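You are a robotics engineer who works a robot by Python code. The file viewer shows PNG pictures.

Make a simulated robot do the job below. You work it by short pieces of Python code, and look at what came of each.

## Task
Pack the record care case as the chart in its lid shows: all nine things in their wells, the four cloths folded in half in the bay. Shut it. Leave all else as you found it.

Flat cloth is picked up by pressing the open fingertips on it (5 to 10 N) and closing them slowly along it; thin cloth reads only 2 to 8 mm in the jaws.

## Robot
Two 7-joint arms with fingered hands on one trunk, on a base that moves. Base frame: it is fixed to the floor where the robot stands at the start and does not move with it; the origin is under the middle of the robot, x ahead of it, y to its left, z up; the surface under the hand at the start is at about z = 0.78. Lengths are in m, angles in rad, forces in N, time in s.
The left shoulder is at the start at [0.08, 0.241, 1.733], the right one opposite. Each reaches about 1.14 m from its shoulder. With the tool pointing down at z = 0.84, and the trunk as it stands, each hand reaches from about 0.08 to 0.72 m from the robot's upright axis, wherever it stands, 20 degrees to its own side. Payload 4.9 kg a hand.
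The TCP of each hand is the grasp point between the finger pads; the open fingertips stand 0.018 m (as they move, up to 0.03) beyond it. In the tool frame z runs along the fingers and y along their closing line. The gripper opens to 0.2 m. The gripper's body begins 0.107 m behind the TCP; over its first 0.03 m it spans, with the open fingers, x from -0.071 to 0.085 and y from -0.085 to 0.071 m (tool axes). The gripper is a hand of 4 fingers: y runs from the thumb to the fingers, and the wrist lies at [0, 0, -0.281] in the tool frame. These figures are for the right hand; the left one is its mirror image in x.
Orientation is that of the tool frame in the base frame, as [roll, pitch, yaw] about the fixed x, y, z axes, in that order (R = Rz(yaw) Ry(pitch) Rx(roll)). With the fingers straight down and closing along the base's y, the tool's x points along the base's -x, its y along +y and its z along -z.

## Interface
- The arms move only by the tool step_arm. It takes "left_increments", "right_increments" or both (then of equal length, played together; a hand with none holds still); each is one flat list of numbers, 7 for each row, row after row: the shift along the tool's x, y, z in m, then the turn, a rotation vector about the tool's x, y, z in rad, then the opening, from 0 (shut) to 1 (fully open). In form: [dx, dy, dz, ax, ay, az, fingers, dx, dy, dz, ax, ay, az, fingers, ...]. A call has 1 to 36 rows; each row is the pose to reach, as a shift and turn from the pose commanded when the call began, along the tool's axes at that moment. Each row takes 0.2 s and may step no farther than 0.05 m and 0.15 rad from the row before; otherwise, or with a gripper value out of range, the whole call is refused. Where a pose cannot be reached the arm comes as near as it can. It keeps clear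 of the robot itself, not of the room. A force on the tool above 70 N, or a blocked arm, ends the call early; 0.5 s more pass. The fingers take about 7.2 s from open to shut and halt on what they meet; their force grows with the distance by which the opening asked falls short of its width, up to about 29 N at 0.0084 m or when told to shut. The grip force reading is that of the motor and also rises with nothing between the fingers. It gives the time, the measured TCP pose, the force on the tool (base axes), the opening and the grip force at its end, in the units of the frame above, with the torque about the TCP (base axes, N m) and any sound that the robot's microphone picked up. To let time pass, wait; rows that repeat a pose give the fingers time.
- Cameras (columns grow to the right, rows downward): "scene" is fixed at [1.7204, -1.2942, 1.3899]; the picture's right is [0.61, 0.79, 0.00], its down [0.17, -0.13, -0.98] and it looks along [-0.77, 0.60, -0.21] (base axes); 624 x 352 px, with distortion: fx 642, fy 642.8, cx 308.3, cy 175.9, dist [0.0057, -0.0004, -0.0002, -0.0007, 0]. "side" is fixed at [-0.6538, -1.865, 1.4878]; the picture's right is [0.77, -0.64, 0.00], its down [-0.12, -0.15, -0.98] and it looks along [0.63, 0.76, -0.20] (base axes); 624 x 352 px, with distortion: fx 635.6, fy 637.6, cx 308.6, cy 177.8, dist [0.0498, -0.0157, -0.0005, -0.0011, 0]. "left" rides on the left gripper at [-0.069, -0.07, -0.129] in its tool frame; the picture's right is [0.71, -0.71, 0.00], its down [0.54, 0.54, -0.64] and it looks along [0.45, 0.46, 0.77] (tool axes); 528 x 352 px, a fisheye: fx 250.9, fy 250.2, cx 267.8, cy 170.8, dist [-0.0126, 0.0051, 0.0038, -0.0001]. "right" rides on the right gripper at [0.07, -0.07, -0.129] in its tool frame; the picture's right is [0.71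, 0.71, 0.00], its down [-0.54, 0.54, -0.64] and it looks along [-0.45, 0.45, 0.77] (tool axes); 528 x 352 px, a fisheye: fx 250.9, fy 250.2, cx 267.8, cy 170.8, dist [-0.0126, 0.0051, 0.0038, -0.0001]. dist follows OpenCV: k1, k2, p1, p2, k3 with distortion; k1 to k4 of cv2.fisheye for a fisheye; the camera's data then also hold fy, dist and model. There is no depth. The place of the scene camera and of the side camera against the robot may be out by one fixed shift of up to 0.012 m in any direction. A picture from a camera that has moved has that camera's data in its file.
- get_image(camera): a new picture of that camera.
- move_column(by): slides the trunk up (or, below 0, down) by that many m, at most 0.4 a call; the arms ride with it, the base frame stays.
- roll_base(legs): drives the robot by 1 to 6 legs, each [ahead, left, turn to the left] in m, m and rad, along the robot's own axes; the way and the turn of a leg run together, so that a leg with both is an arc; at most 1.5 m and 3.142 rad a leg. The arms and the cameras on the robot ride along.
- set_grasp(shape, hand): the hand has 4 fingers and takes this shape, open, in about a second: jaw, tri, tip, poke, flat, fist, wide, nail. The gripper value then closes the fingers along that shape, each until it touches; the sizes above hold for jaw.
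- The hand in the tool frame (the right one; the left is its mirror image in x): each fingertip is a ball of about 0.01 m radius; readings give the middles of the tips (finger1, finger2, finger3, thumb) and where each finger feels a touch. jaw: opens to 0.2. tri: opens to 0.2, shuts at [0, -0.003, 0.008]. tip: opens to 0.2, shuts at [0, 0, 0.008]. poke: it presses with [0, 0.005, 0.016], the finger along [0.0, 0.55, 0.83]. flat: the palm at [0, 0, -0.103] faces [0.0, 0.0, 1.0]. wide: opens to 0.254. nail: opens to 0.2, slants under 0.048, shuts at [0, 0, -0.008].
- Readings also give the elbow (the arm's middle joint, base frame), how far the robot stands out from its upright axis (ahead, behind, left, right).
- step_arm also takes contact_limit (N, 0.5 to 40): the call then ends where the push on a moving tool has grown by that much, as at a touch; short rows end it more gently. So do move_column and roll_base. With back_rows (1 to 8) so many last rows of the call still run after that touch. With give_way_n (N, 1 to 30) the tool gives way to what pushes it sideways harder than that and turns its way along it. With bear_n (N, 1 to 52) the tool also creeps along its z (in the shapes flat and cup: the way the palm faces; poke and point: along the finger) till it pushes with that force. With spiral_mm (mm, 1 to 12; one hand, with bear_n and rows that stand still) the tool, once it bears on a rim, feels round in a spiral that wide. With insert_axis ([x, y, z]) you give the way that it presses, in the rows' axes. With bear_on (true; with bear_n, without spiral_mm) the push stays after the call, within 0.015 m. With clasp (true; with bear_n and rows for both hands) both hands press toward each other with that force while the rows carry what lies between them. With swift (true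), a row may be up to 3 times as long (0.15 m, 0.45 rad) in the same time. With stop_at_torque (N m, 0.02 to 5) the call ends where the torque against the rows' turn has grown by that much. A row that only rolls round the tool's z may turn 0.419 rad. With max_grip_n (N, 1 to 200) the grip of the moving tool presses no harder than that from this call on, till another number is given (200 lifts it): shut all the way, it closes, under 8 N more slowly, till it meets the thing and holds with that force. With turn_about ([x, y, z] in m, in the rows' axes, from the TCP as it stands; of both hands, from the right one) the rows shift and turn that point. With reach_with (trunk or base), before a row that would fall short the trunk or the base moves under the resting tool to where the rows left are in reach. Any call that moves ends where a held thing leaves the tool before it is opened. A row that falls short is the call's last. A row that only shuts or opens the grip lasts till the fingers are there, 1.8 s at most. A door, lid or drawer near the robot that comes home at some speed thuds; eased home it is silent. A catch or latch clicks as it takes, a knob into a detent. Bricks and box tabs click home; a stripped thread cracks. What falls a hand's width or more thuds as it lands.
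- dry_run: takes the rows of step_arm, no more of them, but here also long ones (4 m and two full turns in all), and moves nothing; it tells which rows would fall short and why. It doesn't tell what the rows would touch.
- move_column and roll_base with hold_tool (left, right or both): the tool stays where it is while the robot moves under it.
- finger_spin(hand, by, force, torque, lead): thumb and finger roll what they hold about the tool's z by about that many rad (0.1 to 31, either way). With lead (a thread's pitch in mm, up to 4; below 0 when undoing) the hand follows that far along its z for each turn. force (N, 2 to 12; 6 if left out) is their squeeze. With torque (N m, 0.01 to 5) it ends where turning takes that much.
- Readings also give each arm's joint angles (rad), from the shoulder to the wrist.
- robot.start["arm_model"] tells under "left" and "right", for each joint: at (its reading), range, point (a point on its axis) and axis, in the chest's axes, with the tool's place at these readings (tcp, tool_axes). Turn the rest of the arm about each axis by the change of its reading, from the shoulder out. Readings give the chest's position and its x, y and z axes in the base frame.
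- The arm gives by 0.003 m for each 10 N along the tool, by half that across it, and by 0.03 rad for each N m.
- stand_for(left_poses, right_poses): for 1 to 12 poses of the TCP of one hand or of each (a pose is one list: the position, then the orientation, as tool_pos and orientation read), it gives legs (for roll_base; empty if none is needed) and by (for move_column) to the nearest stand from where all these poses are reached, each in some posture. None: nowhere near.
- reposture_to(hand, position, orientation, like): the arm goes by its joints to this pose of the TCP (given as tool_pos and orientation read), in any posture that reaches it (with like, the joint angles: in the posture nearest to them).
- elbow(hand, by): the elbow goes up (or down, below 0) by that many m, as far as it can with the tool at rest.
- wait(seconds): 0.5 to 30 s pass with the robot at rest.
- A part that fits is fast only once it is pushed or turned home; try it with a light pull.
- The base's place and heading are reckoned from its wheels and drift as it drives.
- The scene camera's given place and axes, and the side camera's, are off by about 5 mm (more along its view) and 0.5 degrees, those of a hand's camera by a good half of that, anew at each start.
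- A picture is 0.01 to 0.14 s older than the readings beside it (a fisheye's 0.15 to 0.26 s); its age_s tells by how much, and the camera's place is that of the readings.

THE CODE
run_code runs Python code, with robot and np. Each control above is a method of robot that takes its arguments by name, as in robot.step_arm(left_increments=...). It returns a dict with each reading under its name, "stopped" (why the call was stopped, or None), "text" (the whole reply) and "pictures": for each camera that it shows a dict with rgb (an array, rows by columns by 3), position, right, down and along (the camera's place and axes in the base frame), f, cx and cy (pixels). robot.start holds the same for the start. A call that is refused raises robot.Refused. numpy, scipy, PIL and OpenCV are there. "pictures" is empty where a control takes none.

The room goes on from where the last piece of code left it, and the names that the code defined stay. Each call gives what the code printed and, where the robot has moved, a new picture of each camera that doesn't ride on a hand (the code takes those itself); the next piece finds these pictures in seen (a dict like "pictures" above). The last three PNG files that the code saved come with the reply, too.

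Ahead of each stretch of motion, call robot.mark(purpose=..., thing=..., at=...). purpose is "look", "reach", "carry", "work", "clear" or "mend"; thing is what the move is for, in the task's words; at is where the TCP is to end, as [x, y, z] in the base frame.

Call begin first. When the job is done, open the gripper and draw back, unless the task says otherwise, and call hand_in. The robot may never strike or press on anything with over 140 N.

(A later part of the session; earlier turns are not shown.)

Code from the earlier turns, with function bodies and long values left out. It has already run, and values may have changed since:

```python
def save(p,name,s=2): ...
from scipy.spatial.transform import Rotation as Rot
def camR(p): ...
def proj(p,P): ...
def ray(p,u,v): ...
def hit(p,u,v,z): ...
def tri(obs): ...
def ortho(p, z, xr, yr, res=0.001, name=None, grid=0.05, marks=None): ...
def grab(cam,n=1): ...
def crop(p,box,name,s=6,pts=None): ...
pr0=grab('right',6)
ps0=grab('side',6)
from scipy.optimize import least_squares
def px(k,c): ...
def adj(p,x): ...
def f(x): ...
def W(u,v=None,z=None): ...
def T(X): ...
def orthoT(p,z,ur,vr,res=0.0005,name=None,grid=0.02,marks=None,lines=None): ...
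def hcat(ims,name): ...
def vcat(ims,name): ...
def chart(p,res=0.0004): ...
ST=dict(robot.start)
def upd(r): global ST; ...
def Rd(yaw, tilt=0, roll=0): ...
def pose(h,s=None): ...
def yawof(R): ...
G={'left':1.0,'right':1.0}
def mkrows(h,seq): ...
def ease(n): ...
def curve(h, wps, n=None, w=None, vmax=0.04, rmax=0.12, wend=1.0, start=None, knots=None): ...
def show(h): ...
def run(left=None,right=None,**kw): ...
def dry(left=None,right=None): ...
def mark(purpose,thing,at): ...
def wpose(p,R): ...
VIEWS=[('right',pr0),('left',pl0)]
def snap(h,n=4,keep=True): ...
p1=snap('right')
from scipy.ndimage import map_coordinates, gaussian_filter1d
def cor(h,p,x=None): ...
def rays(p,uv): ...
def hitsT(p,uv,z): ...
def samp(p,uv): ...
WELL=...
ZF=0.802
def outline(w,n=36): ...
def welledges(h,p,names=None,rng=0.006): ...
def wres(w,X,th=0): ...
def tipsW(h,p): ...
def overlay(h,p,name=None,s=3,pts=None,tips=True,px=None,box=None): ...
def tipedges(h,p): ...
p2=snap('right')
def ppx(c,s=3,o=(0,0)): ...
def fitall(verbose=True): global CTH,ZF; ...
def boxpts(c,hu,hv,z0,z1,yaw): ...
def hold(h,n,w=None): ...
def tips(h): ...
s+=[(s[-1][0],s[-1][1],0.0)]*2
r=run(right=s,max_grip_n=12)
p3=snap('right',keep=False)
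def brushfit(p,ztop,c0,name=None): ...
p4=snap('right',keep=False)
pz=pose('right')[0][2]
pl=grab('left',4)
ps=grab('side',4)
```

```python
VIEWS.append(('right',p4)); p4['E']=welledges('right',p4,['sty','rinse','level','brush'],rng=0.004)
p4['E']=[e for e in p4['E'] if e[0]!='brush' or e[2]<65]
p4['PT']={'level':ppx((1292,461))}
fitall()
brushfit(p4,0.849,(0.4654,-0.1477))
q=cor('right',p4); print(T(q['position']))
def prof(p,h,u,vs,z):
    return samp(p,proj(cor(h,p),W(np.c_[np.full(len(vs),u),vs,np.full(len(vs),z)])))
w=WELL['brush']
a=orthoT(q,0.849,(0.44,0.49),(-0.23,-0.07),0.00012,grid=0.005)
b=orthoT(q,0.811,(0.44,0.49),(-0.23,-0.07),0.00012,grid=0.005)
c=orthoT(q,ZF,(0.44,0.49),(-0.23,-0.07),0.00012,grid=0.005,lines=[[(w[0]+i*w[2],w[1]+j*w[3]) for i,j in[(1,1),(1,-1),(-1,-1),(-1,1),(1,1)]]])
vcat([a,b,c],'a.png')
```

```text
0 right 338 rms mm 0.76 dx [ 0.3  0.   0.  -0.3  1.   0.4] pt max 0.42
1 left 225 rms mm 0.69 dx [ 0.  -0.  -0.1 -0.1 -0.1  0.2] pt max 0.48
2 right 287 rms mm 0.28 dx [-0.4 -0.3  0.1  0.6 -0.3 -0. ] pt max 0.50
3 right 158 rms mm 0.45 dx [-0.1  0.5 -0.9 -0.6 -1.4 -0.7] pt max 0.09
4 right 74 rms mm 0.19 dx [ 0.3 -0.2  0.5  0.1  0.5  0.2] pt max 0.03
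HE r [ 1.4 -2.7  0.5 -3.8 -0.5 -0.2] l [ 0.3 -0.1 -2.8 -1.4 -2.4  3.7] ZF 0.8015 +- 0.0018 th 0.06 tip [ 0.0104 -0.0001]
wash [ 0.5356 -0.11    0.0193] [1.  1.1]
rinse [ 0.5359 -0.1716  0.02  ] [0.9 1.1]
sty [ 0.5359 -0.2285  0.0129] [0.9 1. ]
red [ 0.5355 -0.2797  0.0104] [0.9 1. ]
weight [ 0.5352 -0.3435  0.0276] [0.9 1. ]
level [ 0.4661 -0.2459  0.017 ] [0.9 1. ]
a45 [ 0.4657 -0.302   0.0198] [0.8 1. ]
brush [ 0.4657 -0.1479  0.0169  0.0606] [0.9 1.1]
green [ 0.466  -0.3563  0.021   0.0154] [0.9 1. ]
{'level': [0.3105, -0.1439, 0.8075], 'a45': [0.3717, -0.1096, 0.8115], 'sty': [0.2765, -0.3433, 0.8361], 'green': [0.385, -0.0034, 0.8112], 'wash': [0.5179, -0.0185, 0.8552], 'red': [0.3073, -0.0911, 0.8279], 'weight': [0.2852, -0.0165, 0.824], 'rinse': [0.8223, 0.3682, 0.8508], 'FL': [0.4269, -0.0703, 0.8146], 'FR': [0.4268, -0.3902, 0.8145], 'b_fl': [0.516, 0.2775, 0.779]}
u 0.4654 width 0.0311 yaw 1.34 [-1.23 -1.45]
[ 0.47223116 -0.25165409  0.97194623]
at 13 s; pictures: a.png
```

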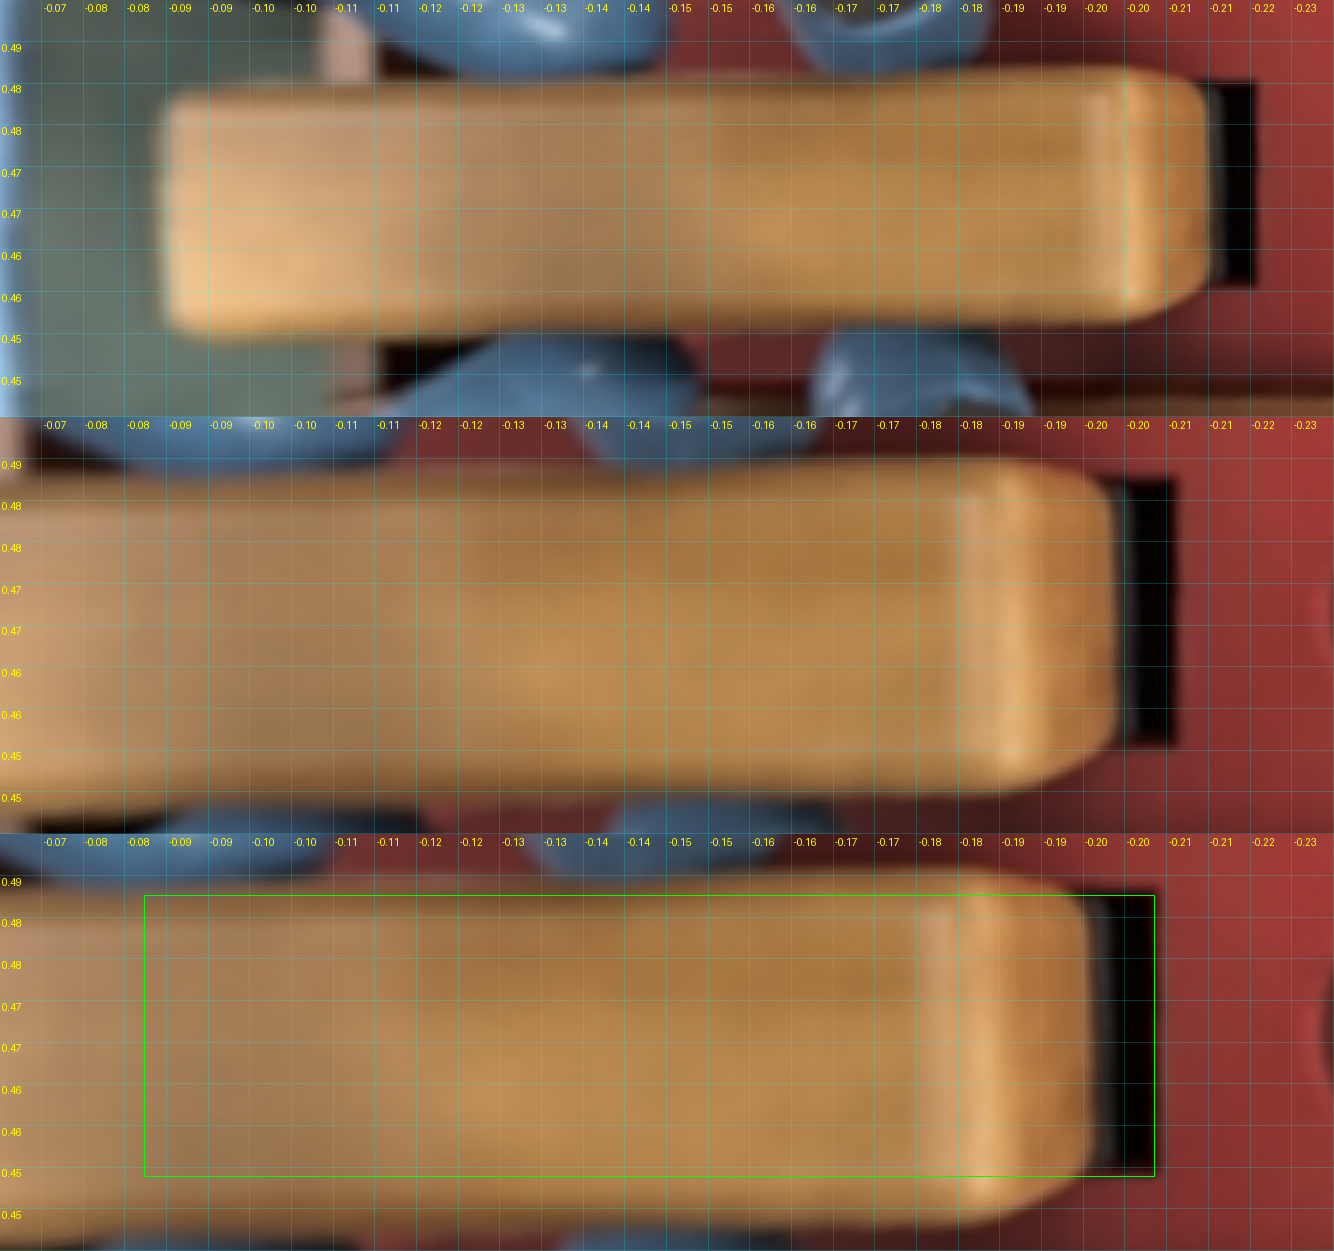

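```python
p,R=pose('right'); tgt=p+[0.0008,-0.0012,0]; Rt=Rd(yawof(R)-1.3)
s=[(np.r_[tgt[:2],z],Rt,0.0) for z in(0.843,0.840,0.836,0.832,0.829)]
r=run(right=s,contact_limit=6)
tips('right')
p5=snap('right',keep=False); overlay('right',p5,'a.png',3,tips=False)
ps=grab('side',4); crop(ps,(215,230,295,300),'c.png',10)
```

```text
t 14.1 stopped: None ['right_touch: [[0.027, -0.0016, 0.0065], [-0.0019, 0.0257, 0.0061], [-0.0249, 0.0036, 0.0062], [0.0048, -0.0245, 0.0074]]', "right joints allow a turn about the tool's z of: [5.236, -1.745]"]
right T [ 0.4683 -0.1524  0.8295] yaw 47.4 z [ 0.002  0.002 -1.   ] w 0.0458 gf 11.9 F [-0.  -0.5  0.6] tq [0.05 0.06 0.01] q [-1.045, -0.372, 0.723, 1.456, 0.26, -1.178, -1.826]
tips [[0.0318, 0.0033, 0.0067], [0.0027, 0.03, 0.0059], [-0.0304, -0.0026, 0.0065], [-0.0003, -0.0277, 0.0073]]
at 14 s; pictures: scene, side, a.png, c.png
```

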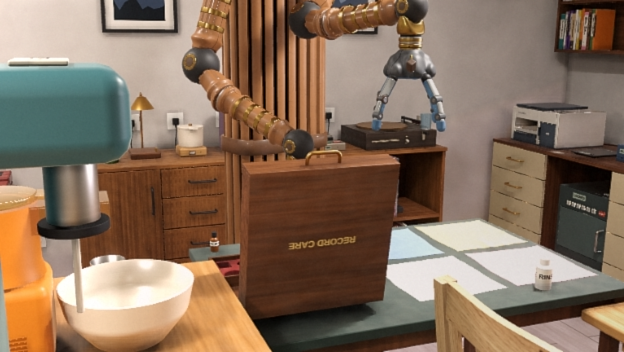

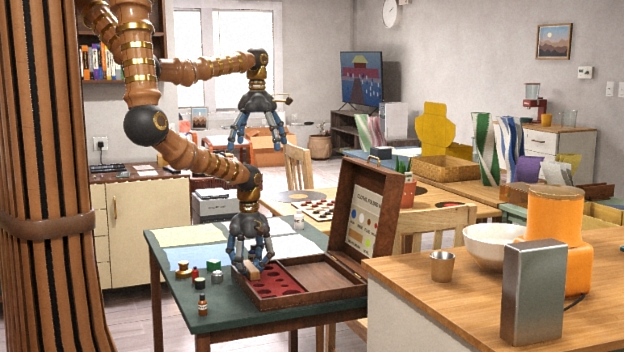

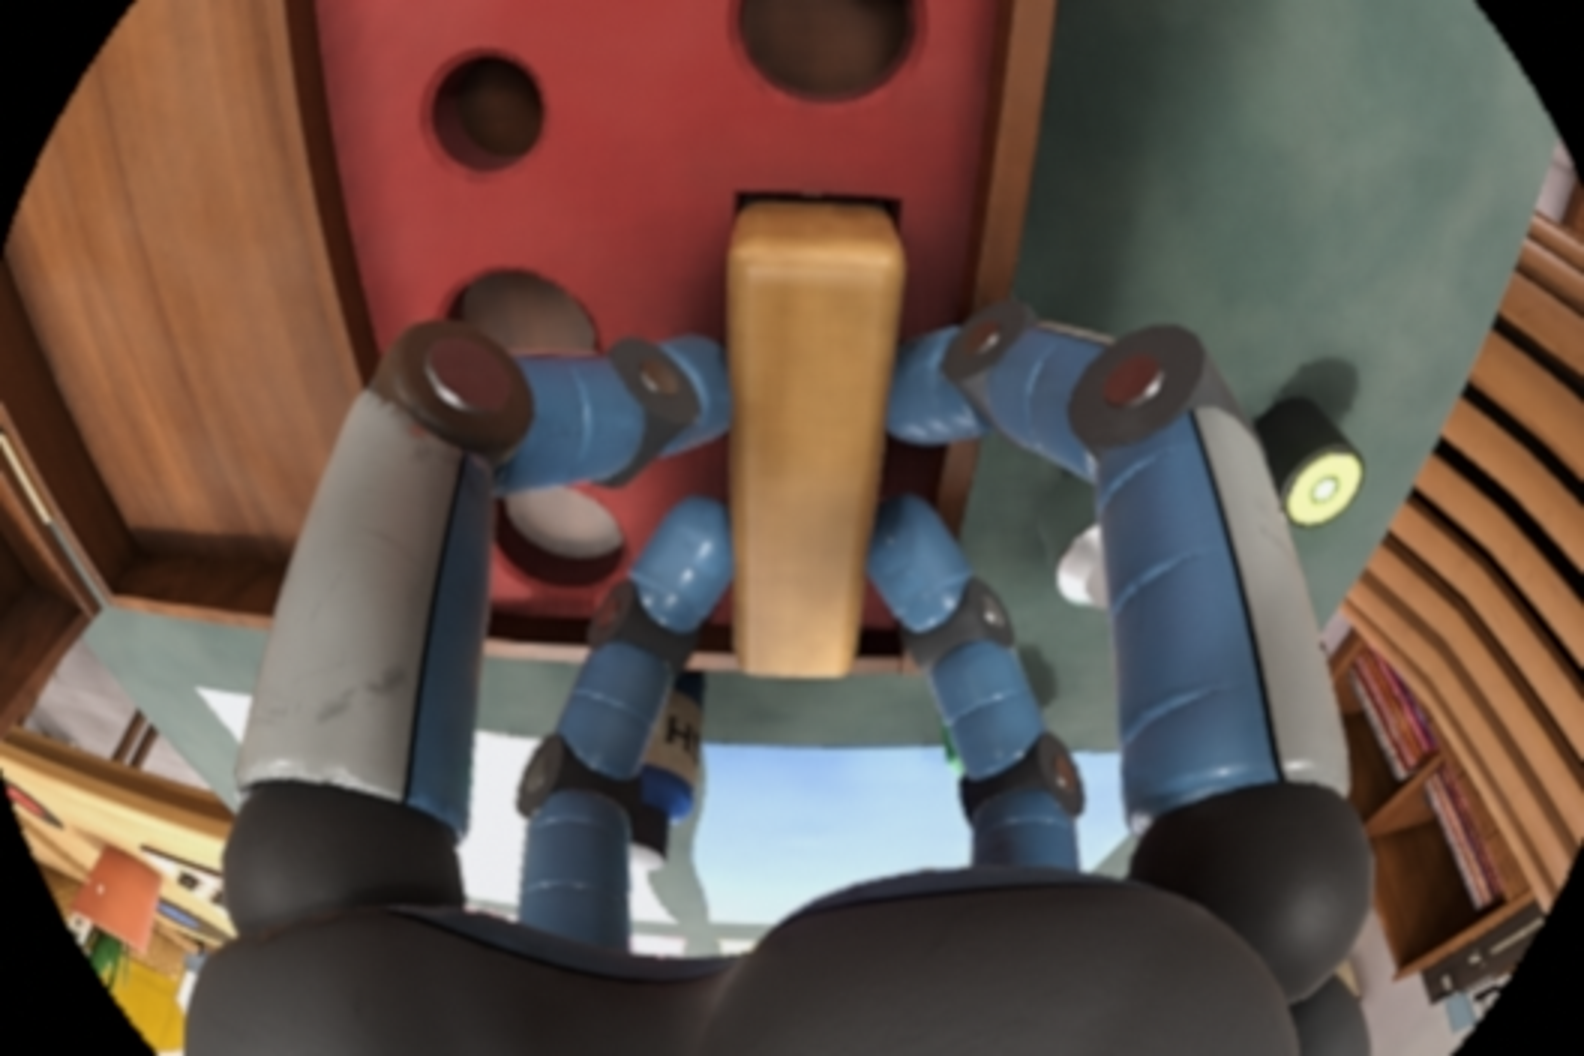

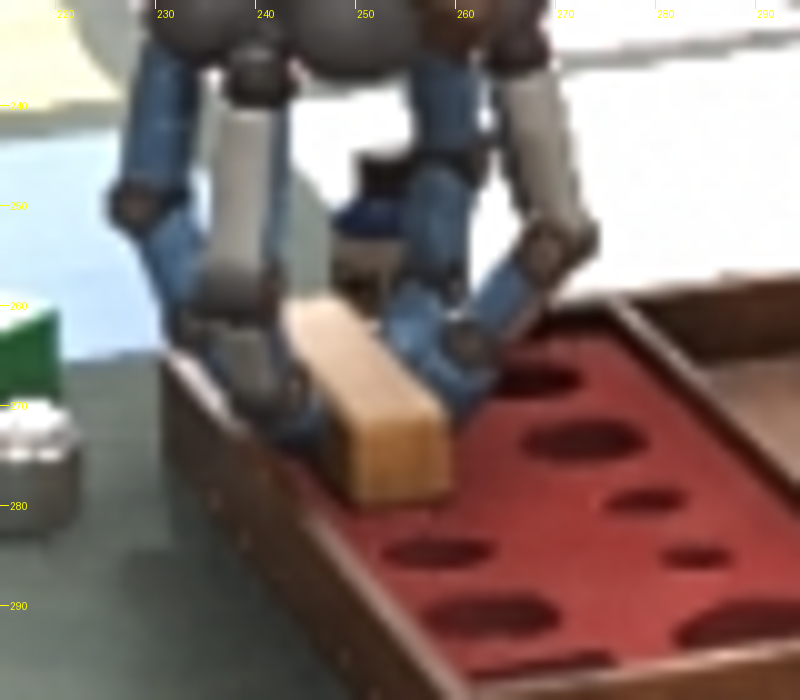

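```python
def toolray(h,p,uv):
    q=cor(h,p); s=p['state']; R=Rot.from_euler('xyz',s[h+'_orientation']).as_matrix()
    return R.T@(q['position']-s[h+'_tool_pos']), R.T@rays(q,uv)[0]
data={'0.2':(pr0,[(292,310),(360,157),(1303,305),(1236,157)]),'0.134':(p1,[(287,305),(478,247),(1285,308),(1140,215)]),
 '0.071':(p2,[(404,345),(610,345),(1162,350),(1008,313)]),'0.046':(p5,[(468,375),(658,378),(1133,378),(985,340)])}
for k,(p,c) in data.items():
    out=[]
    for i,x in enumerate(c):
        o,d=toolray('right',p,ppx(x))
        if i<2: t=(0.012-o[0])/d[0]; X=o+t*d; out.append((-X[1],X[2]))
        else: t=(-0.012-o[1])/d[1]; X=o+t*d; out.append((X[0],X[2]))
    print(k,np.round(out,4).tolist(), np.linalg.norm(np.array(out[0])-out[1]).round(4))
```

```text
0.2 [[0.0921, -0.059], [0.1058, -0.0217], [0.0929, -0.0593], [0.1056, -0.0231]] 0.0397
0.134 [[0.0928, -0.0588], [0.0805, -0.0216], [0.0909, -0.0583], [0.0874, -0.02]] 0.0392
0.071 [[0.0784, -0.0514], [0.0535, -0.0205], [0.076, -0.0505], [0.0605, -0.0187]] 0.0397
0.046 [[0.0695, -0.0488], [0.0437, -0.0196], [0.0709, -0.0518], [0.055, -0.0211]] 0.039
at 14 s; pictures: none, as the robot has not moved
```

```python
ZT=0.7785; ZB=0.7845
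def handpts(h,w):
    rt=np.interp(w,[0,0.046,0.071,0.134,0.2],[0.01,0.03,0.044,0.077,0.11])
    k=[0.01,0.03,0.044,0.077,0.11]
    dip=(np.interp(rt,k,[0.031,0.049,0.058,0.085,0.106]),np.interp(rt,k,[-0.017,-0.019,-0.0195,-0.021,-0.022]))
    pip=(np.interp(rt,k,[0.058,0.071,0.078,0.092,0.093]),np.interp(rt,k,[-0.047,-0.05,-0.051,-0.058,-0.059]))
    ch=[(rt,0.008,0.0105),dip+(0.013,),pip+(0.015,),(0.055,-0.108,0.016),(0.04,-0.135,0.032)]
    S=[]
    for a,b in zip(ch[:-1],ch[1:]):
        for t in np.linspace(0,1,7):
            r,z,rad=np.array(a)*(1-t)+np.array(b)*t
            S+=[(r,0,z,rad),(-r,0,z,rad),(0,r,z,rad),(0,-r,z,rad)]
    S+=[(0.07 if h=='right' else -0.07,-0.07,-0.131,0.02),(0,0,-0.14,0.045),(0,0,-0.19,0.04),(0,0,-0.23,0.04),(0,0,-0.281,0.05)]
    return np.array(S)
TH_={'wash':[0.5179,-0.0185,0.018,0.077],'green':[0.385,-0.0034,0.023,0.033],'a45':[0.3717,-0.1096,0.0185,0.033],'red':[0.3073,-0.0911,0.009,0.05],
 'weight':[0.2852,-0.0165,0.026,0.046],'level':[0.3105,-0.1439,0.0155,0.029],'sty':[0.2765,-0.3433,0.0115,0.058],'rinse':[0.8223,0.3682,0.0185,0.073]}
PACKED={'brush'}
def sdbox(X,lo,hi):
    c=(np.array(lo)+hi)/2; e=(np.array(hi)-lo)/2; d=abs(X-c)-e
    return np.linalg.norm(np.maximum(d,0),axis=1)+np.minimum(d.max(1),0)
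def sdcyl(X,c,r,z0,z1):
    d=np.c_[np.linalg.norm(X[:,:2]-c,axis=1)-r,abs(X[:,2]-(z0+z1)/2)-(z1-z0)/2]
    return np.linalg.norm(np.maximum(d,0),axis=1)+np.minimum(d.max(1),0)
LIDA=100.7; HINGE=np.array([0.7555,0,0.8146])
def obst(X,skip=()):
    o={}
    for n,(u,v,r,hh) in TH_.items():
        if n in skip: continue
        z0=ZT
        if n in PACKED: u,v=WELL[n][:2]; z0=ZB
        if n in('wash','rinse','sty'): o[n]=np.minimum(sdcyl(X,(u,v),r,z0,z0+hh-0.016),sdcyl(X,(u,v),r*0.62,z0,z0+hh))
        elif n=='weight': o[n]=np.minimum(sdcyl(X,(u,v),r,z0,z0+0.022),sdcyl(X,(u,v),0.016,z0,z0+hh))
        else: o[n]=sdcyl(X,(u,v),r,z0,z0+hh)
    if 'brush' not in skip: o['brush']=sdbox(X,(0.45,-0.207,ZB),(0.481,-0.089,0.8225))
    o['foam']=sdbox(X,(0.4268,-0.39,ZT),(0.576,-0.07,0.8015))
    o['front']=sdbox(X,(0.4268,-0.39,ZT),(0.435,-0.07,0.8146)); o['back']=sdbox(X,(0.746,-0.39,ZT),(0.755,-0.07,0.8146))
    o['lwall']=sdbox(X,(0.4268,-0.078,ZT),(0.755,-0.07,0.8146)); o['rwall']=sdbox(X,(0.4268,-0.39,ZT),(0.755,-0.382,0.8146))
    o['div']=sdbox(X,(0.574,-0.39,ZT),(0.579,-0.07,0.8146))
    o['counter']=sdbox(X,(0.66,-1.5,0),(1.5,-0.43,0.94))
    if 'lid' not in skip:
        a=np.radians(LIDA); e=np.array([-np.cos(a),0,np.sin(a)]); n=np.array([np.sin(a),0,np.cos(a)])
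        Y=np.c_[(X-HINGE)@e,X[:,1],(X-HINGE)@n]
        o['lid']=np.min([sdbox(Y,(0,-0.39,0.054),(0.331,-0.07,0.062)),sdbox(Y,(0,-0.078,0),(0.331,-0.07,0.062)),sdbox(Y,(0,-0.39,0),(0.331,-0.382,0.062)),sdbox(Y,(0.323,-0.39,0),(0.331,-0.07,0.062)),sdbox(Y,(0,-0.39,0),(0.008,-0.07,0.062))],0)
    return o
def clear(h,p,R,w,skip=(),n=3):
    S=handpts(h,w); X=np.array(p)+S[:,:3]@R.T
    o={k:round(float((v-S[:,3]).min()),4) for k,v in obst(X,skip).items()}
    return sorted(o.items(),key=lambda kv:kv[1])[:n]
def clearpath(h,seq,skip=(),n=3):
    best={}
    for i,(p,R,g) in enumerate(seq):
        for k,v in clear(h,p,R,max(g*0.2,0.0),skip,30):
            if v<best.get(k,(9,))[0]: best[k]=(v,i)
    print('clear',sorted(best.items(),key=lambda kv:kv[1][0])[:n])
for n,z,y in[('a45',0.806,45),('level',0.809,45),('green',0.812,37.4),('weight',0.82,45),('red',0.818,45),('sty',0.82,45),('wash',0.835,45)]:
    t=TH_[n]; print(n,clear('right',(t[0],t[1],z),Rd(y),2*t[2]+0.018,skip=(n,)))
for n,z,y in[('a45',0.82,45),('level',0.82,45),('green',0.83,90),('weight',0.826,45),('red',0.824,45),('sty',0.826,45),('wash',0.84,45)]:
    t=WELL[n]; print('well',n,clear('right',(t[0],t[1],z),Rd(y),2*TH_[n][2]+0.008,skip=(n,)))
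crop(ps0,(165,250,235,322),'a.png',16)
```

```text
a45 [('level', 0.0033), ('front', 0.008), ('lwall', 0.008)]
level [('a45', 0.0018), ('red', 0.0142), ('weight', 0.058)]
green [('front', 0.0162), ('lwall', 0.0162), ('foam', 0.0234)]
weight [('red', 0.0185), ('green', 0.0354), ('a45', 0.0448)]
red [('level', 0.0114), ('a45', 0.0127), ('weight', 0.0173)]
sty [('front', 0.1001), ('rwall', 0.1002), ('foam', 0.1067)]
wash [('lwall', 0.0193), ('foam', 0.0267), ('div', 0.0303)]
well a45 [('front', -0.0032), ('foam', -0.0), ('rwall', 0.0387)]
well level [('front', -0.0015), ('foam', -0.0), ('brush', 0.0048)]
well green [('front', -0.0031), ('rwall', -0.0031), ('foam', 0.01)]
well weight [('rwall', 0.0017), ('div', 0.002), ('foam', 0.006)]
well red [('foam', 0.004), ('div', 0.01), ('brush', 0.0382)]
well sty [('foam', 0.006), ('div', 0.0095), ('brush', 0.0193)]
well wash [('lwall', 0.0103), ('div', 0.0144), ('foam', 0.02)]
at 14 s; pictures: a.png
```

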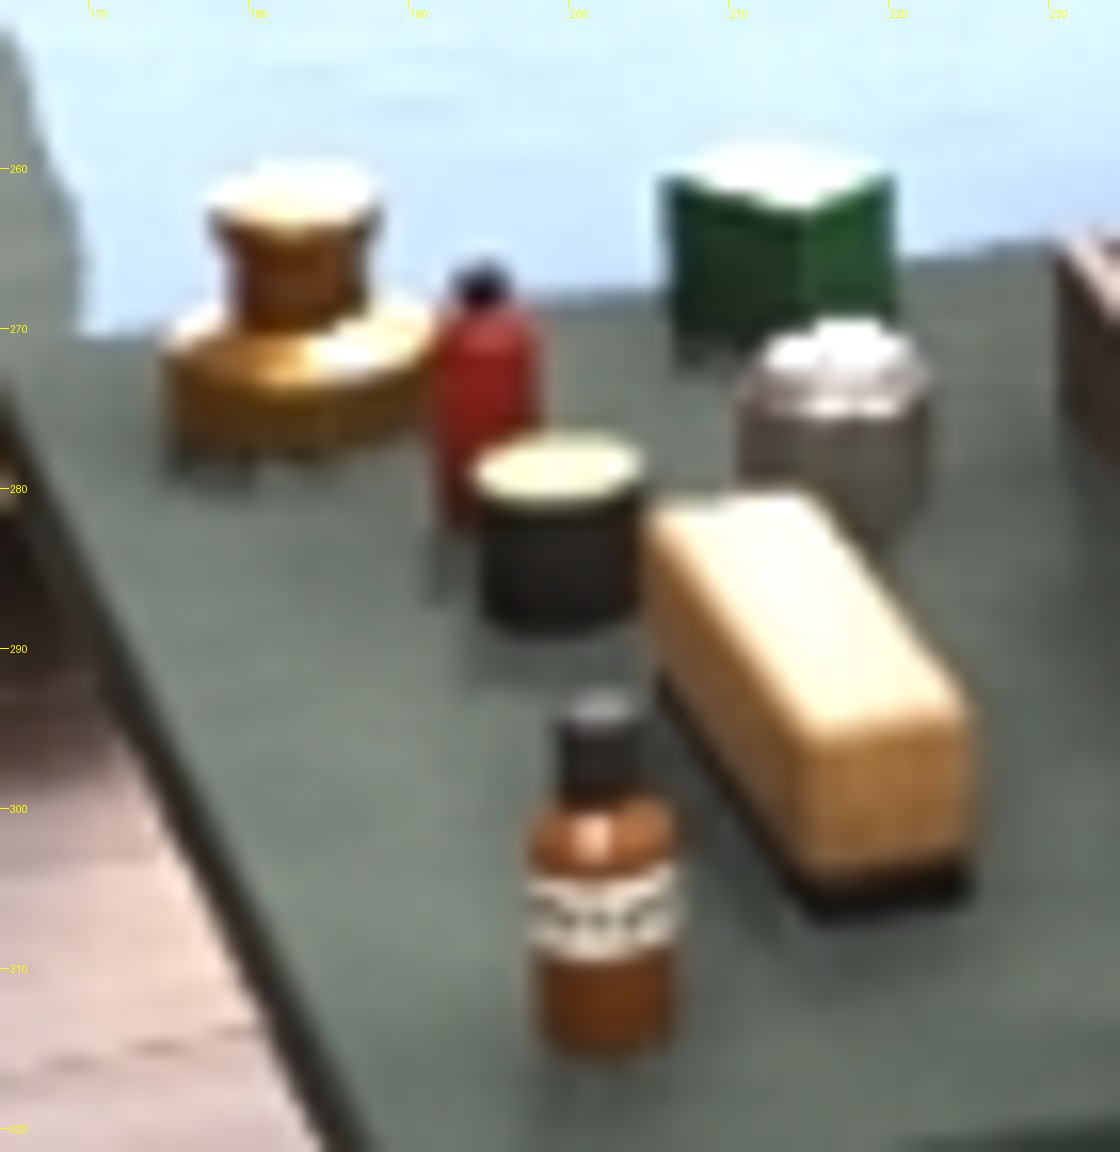

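```python
mark('clear','velvet brush',(0.468,-0.152,0.86))
p,R=pose('right')
r=run(right=[(p,R,0.058/0.2)])
mark('reach','45 adapter',(0.3717,-0.1096,0.806))
s=curve('right',[((0.462,-0.150,0.855),None),((0.42,-0.13,0.872),None),((0.375,-0.111,0.85),Rd(50)),((0.3717,-0.1096,0.825),None),((0.3717,-0.1096,0.807),Rd(50))],n=12,w=0.054,vmax=0.025)
clearpath('right',s[2:],skip=('a45',))
r=run(right=s)
p6=snap('right',keep=False); overlay('right',p6,'a.png',3)
ps=grab('side',4); pl=grab('left',4); hcat([crop(pl,(330,0,440,120),None,6),crop(ps,(185,230,295,310),None,9)],'c.png')
```

```text
t 15.6 stopped: None ['right_touch: [[0.0409, 0.0076, 0.0128], [0.0083, 0.0395, 0.0136], -, -]', "right joints allow a turn about the tool's z of: [5.236, -1.745]"]
right T [ 0.4693 -0.1524  0.8295] yaw 47.4 z [ 0.002  0.002 -1.   ] w 0.0588 gf 0.1 F [3.2 0.3 3.8] tq [ 0.01  0.17 -0.02] q [-1.047, -0.37, 0.728, 1.454, 0.26, -1.18, -1.829]
clear [('red', (0.0057, 9)), ('front', (0.0062, 9)), ('level', (0.0066, 9))]
t 18.5 stopped: None ["right joints allow a turn about the tool's z of: [4.189, -1.92]"]
right T [ 0.3704 -0.1097  0.8069] yaw 50.1 z [-0.002 -0.005 -1.   ] w 0.0546 gf 0.0 F [-0.5 -0.9  0.1] tq [ 0.24 -0.15 -0.06] q [-0.998, -0.442, 0.424, 1.497, 0.192, -1.105, -1.609]
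at 18 s; pictures: scene, side, a.png, c.png
```

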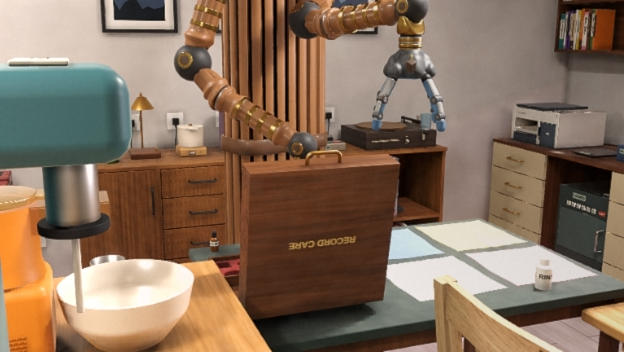

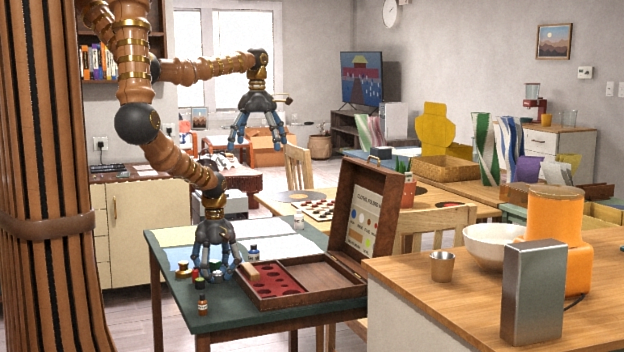

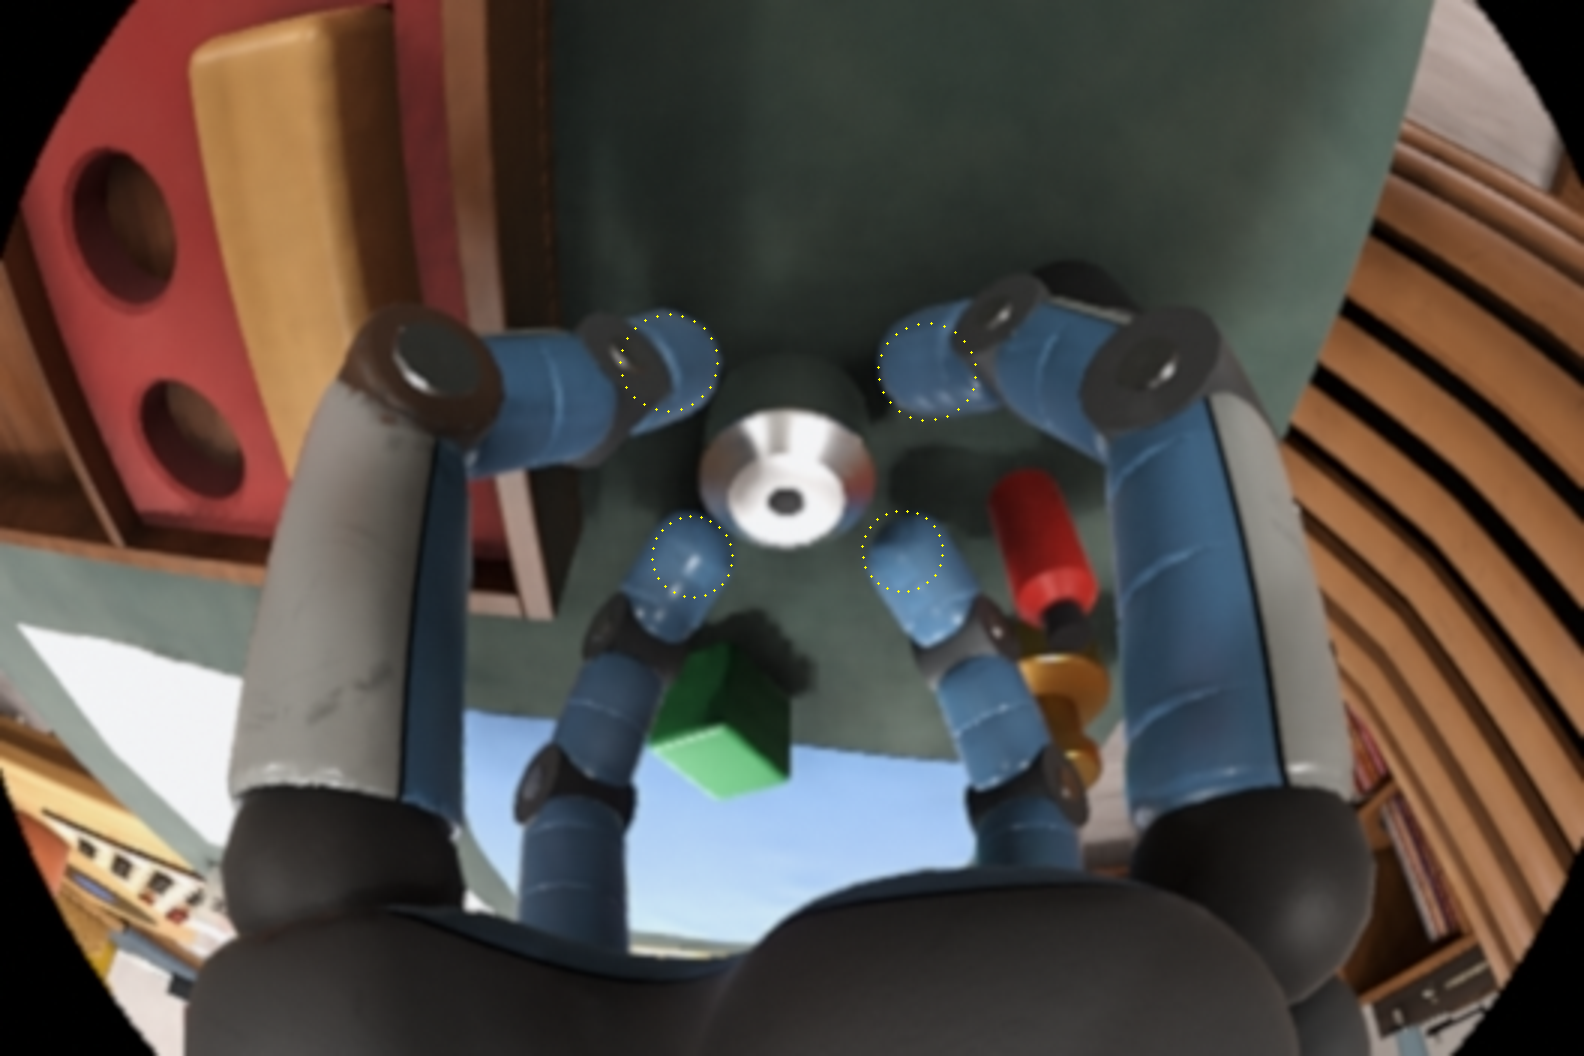

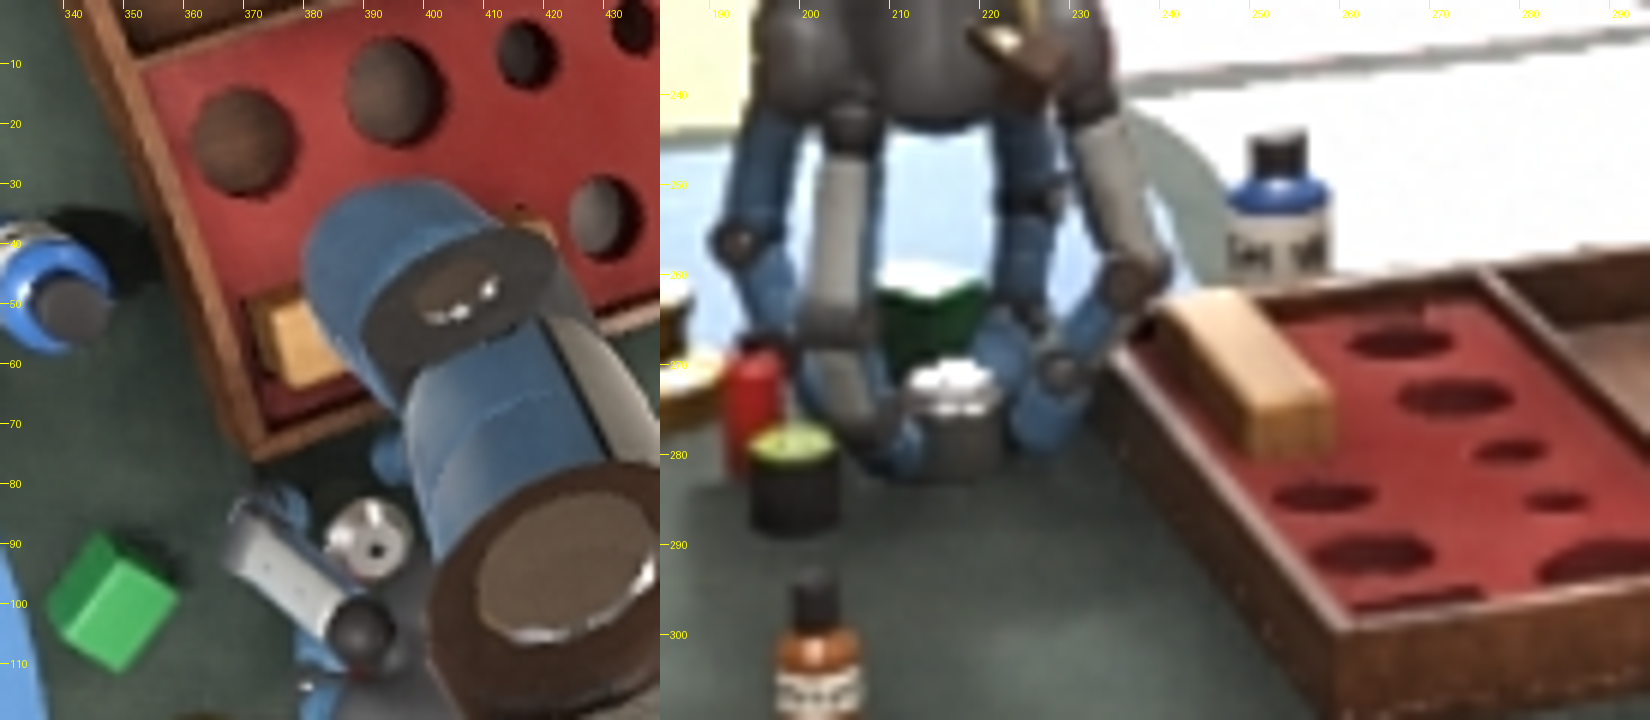

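```python
def circ(c,r,z,n=40):
    a=np.arange(n)*2*np.pi/n; return np.c_[c[0]+r*np.cos(a),c[1]+r*np.sin(a),np.full(n,z)]
c=TH_['a45']
pts=np.vstack([circ(c,0.018,0.803),circ(c,0.018,ZT),circ(c,0.0115,0.8115),boxpts(WELL['brush'],0.0155,0.059,0.8215,0.8215,0)])
overlay('right',p6,'a.png',5,pts=pts,tips=False,box=(40,0,380,280))
```

```text
at 18 s; pictures: a.png
```

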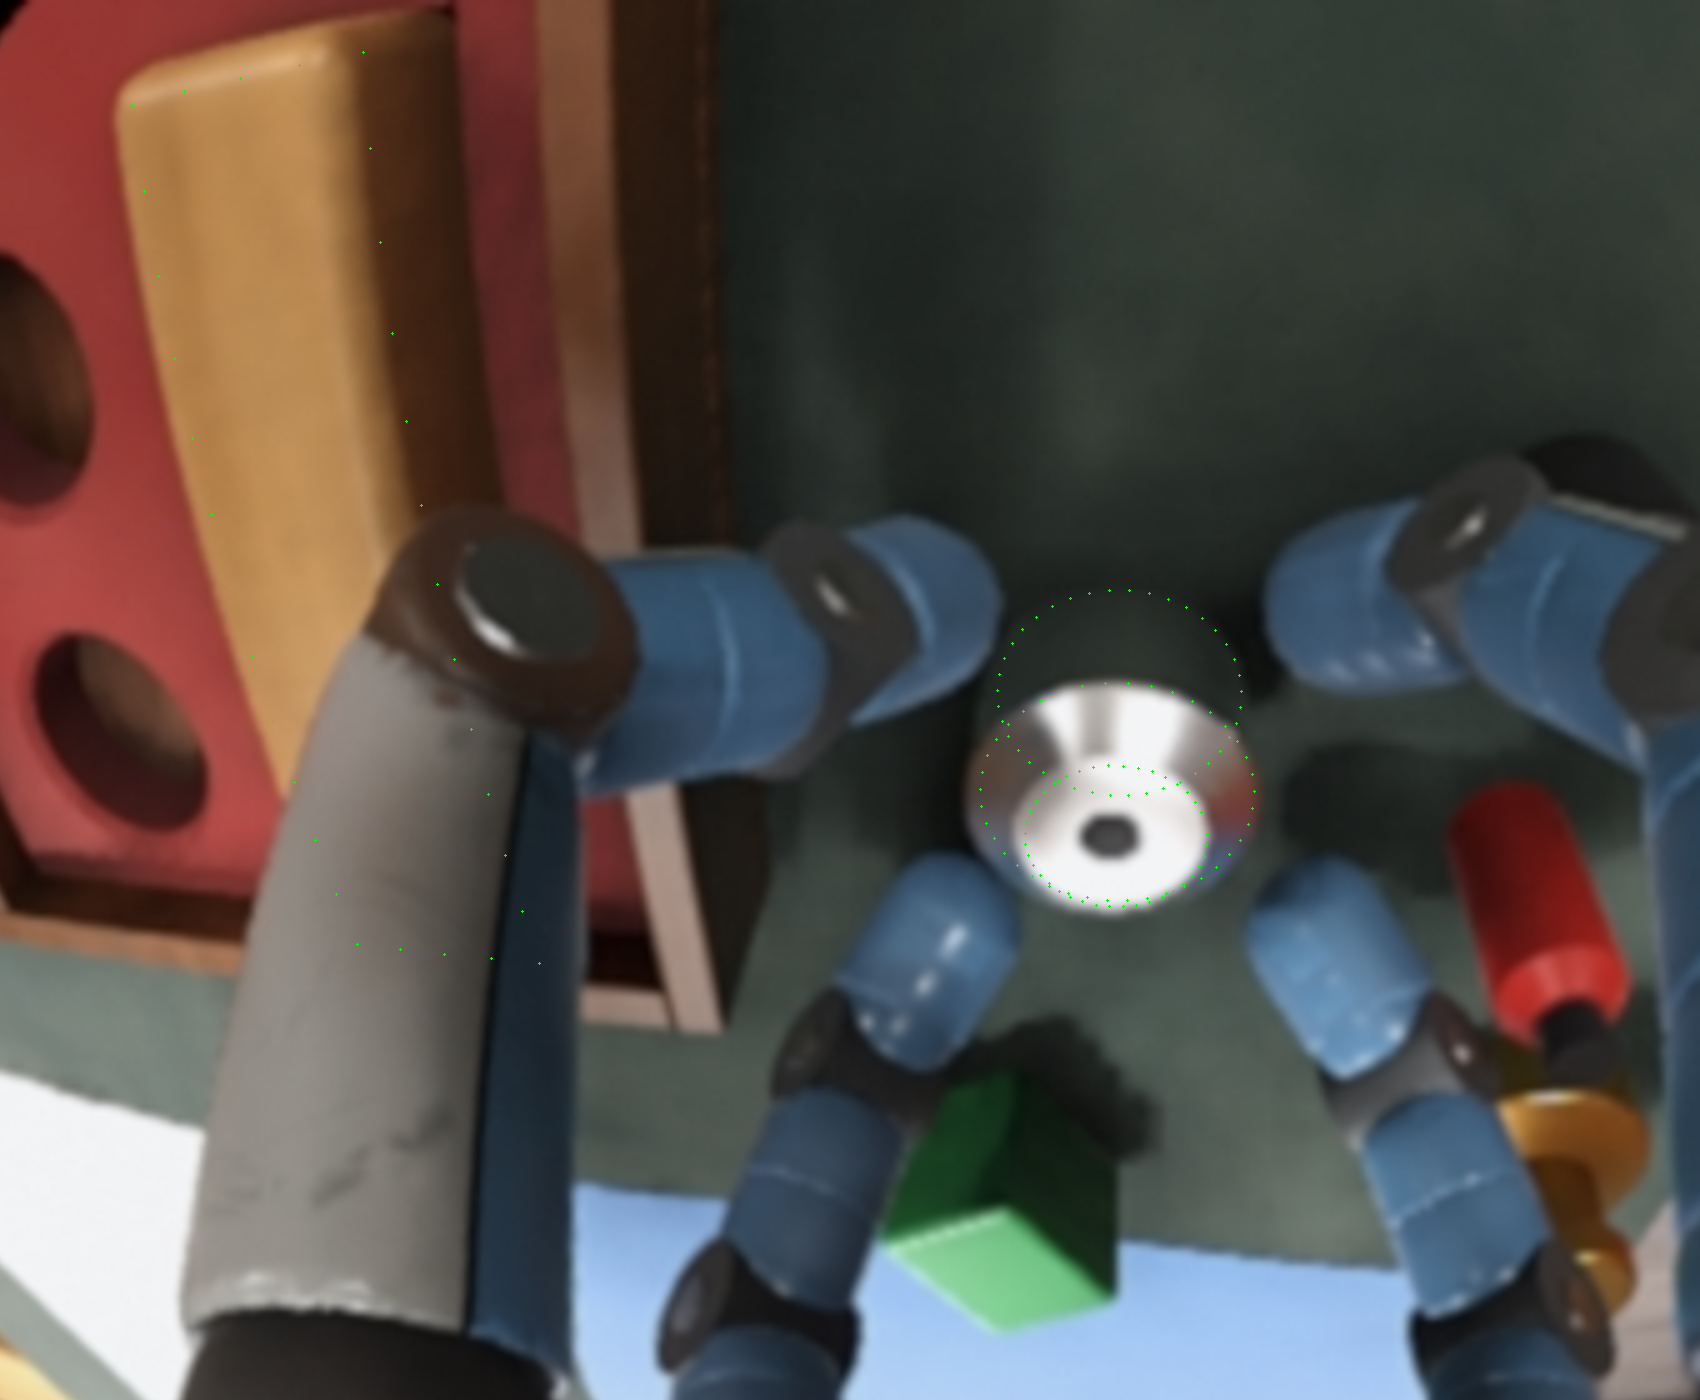

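```python
p,R=pose('right'); p=np.array([0.3718,-0.1094,0.8072])
r=run(right=[(p,R,0.05/0.2),(p,R,0),(p,R,0)],max_grip_n=10); tips('right')
assert 0.03<ST['right_gripper_width']<0.042
w=WELL['a45']; mark('carry','45 adapter',(w[0],w[1],0.824))
s=curve('right',[((0.373,-0.112,0.85),None),((0.40,-0.19,0.885),None),((0.455,-0.29,0.868),Rd(45)),((w[0],w[1],0.838),Rd(45))],n=13,vmax=0.032)
r=run(right=s); tips('right')
p7=snap('right'); p7['E']=welledges('right',p7,['weight','green','sty','red','a45'],rng=0.004)
dz=pose('right')[0][2]-0.8072; c=pose('right')[0]
overlay('right',p7,'a.png',5,pts=np.vstack([circ(c,0.019,0.804+dz),circ(c,0.019,ZT+dz),circ(c,0.0036,0.812+dz,12)]),px=[e[1:] for e in p7['E']],tips=False,box=(110,0,420,230))
```

```text
t 20.4 stopped: None ['right_touch: [[0.0196, -0.0011, 0.0083], [0.0011, 0.0188, 0.0075], [-0.0177, 0.0018, 0.008], [-0.0003, -0.0179, 0.0078]]', "right joints allow a turn about the tool's z of: [4.189, -1.92]"]
right T [ 0.372  -0.1097  0.8064] yaw 50.1 z [-0.002 -0.005 -1.   ] w 0.0333 gf 9.8 F [-0.5 -0.6  0.9] tq [ 0.2  -0.11 -0.12] q [-0.998, -0.438, 0.428, 1.496, 0.192, -1.105, -1.613]
tips [[0.0275, -0.0005, 0.0088], [0.0012, 0.026, 0.0078], [-0.0251, 0.0001, 0.0078], [-0.0001, -0.0244, 0.0083]]
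t 23.9 stopped: None ['right_touch: [[0.0193, -0.0003, 0.008], [0.0013, 0.019, 0.0078], [-0.0181, 0.0014, 0.0075], [-0.0003, -0.0183, 0.0081]]', "right joints allow a turn about the tool's z of: [5.585, -1.92]"]
right T [ 0.4642 -0.3025  0.8384] yaw 44.9 z [ 0.002  0.004 -1.   ] w 0.0333 gf 10.5 F [-0.3  0.1  0. ] tq [ 0.05  0.03 -0.1 ] q [-1.059, -0.59, 0.803, 1.477, 0.466, -1.087, -1.92]
tips [[0.0261, 0.0012, 0.0079], [0.0005, 0.0275, 0.0085], [-0.0251, 0.0001, 0.0078], [-0.0001, -0.0244, 0.0083]]
at 24 s; pictures: scene, side, a.png
```

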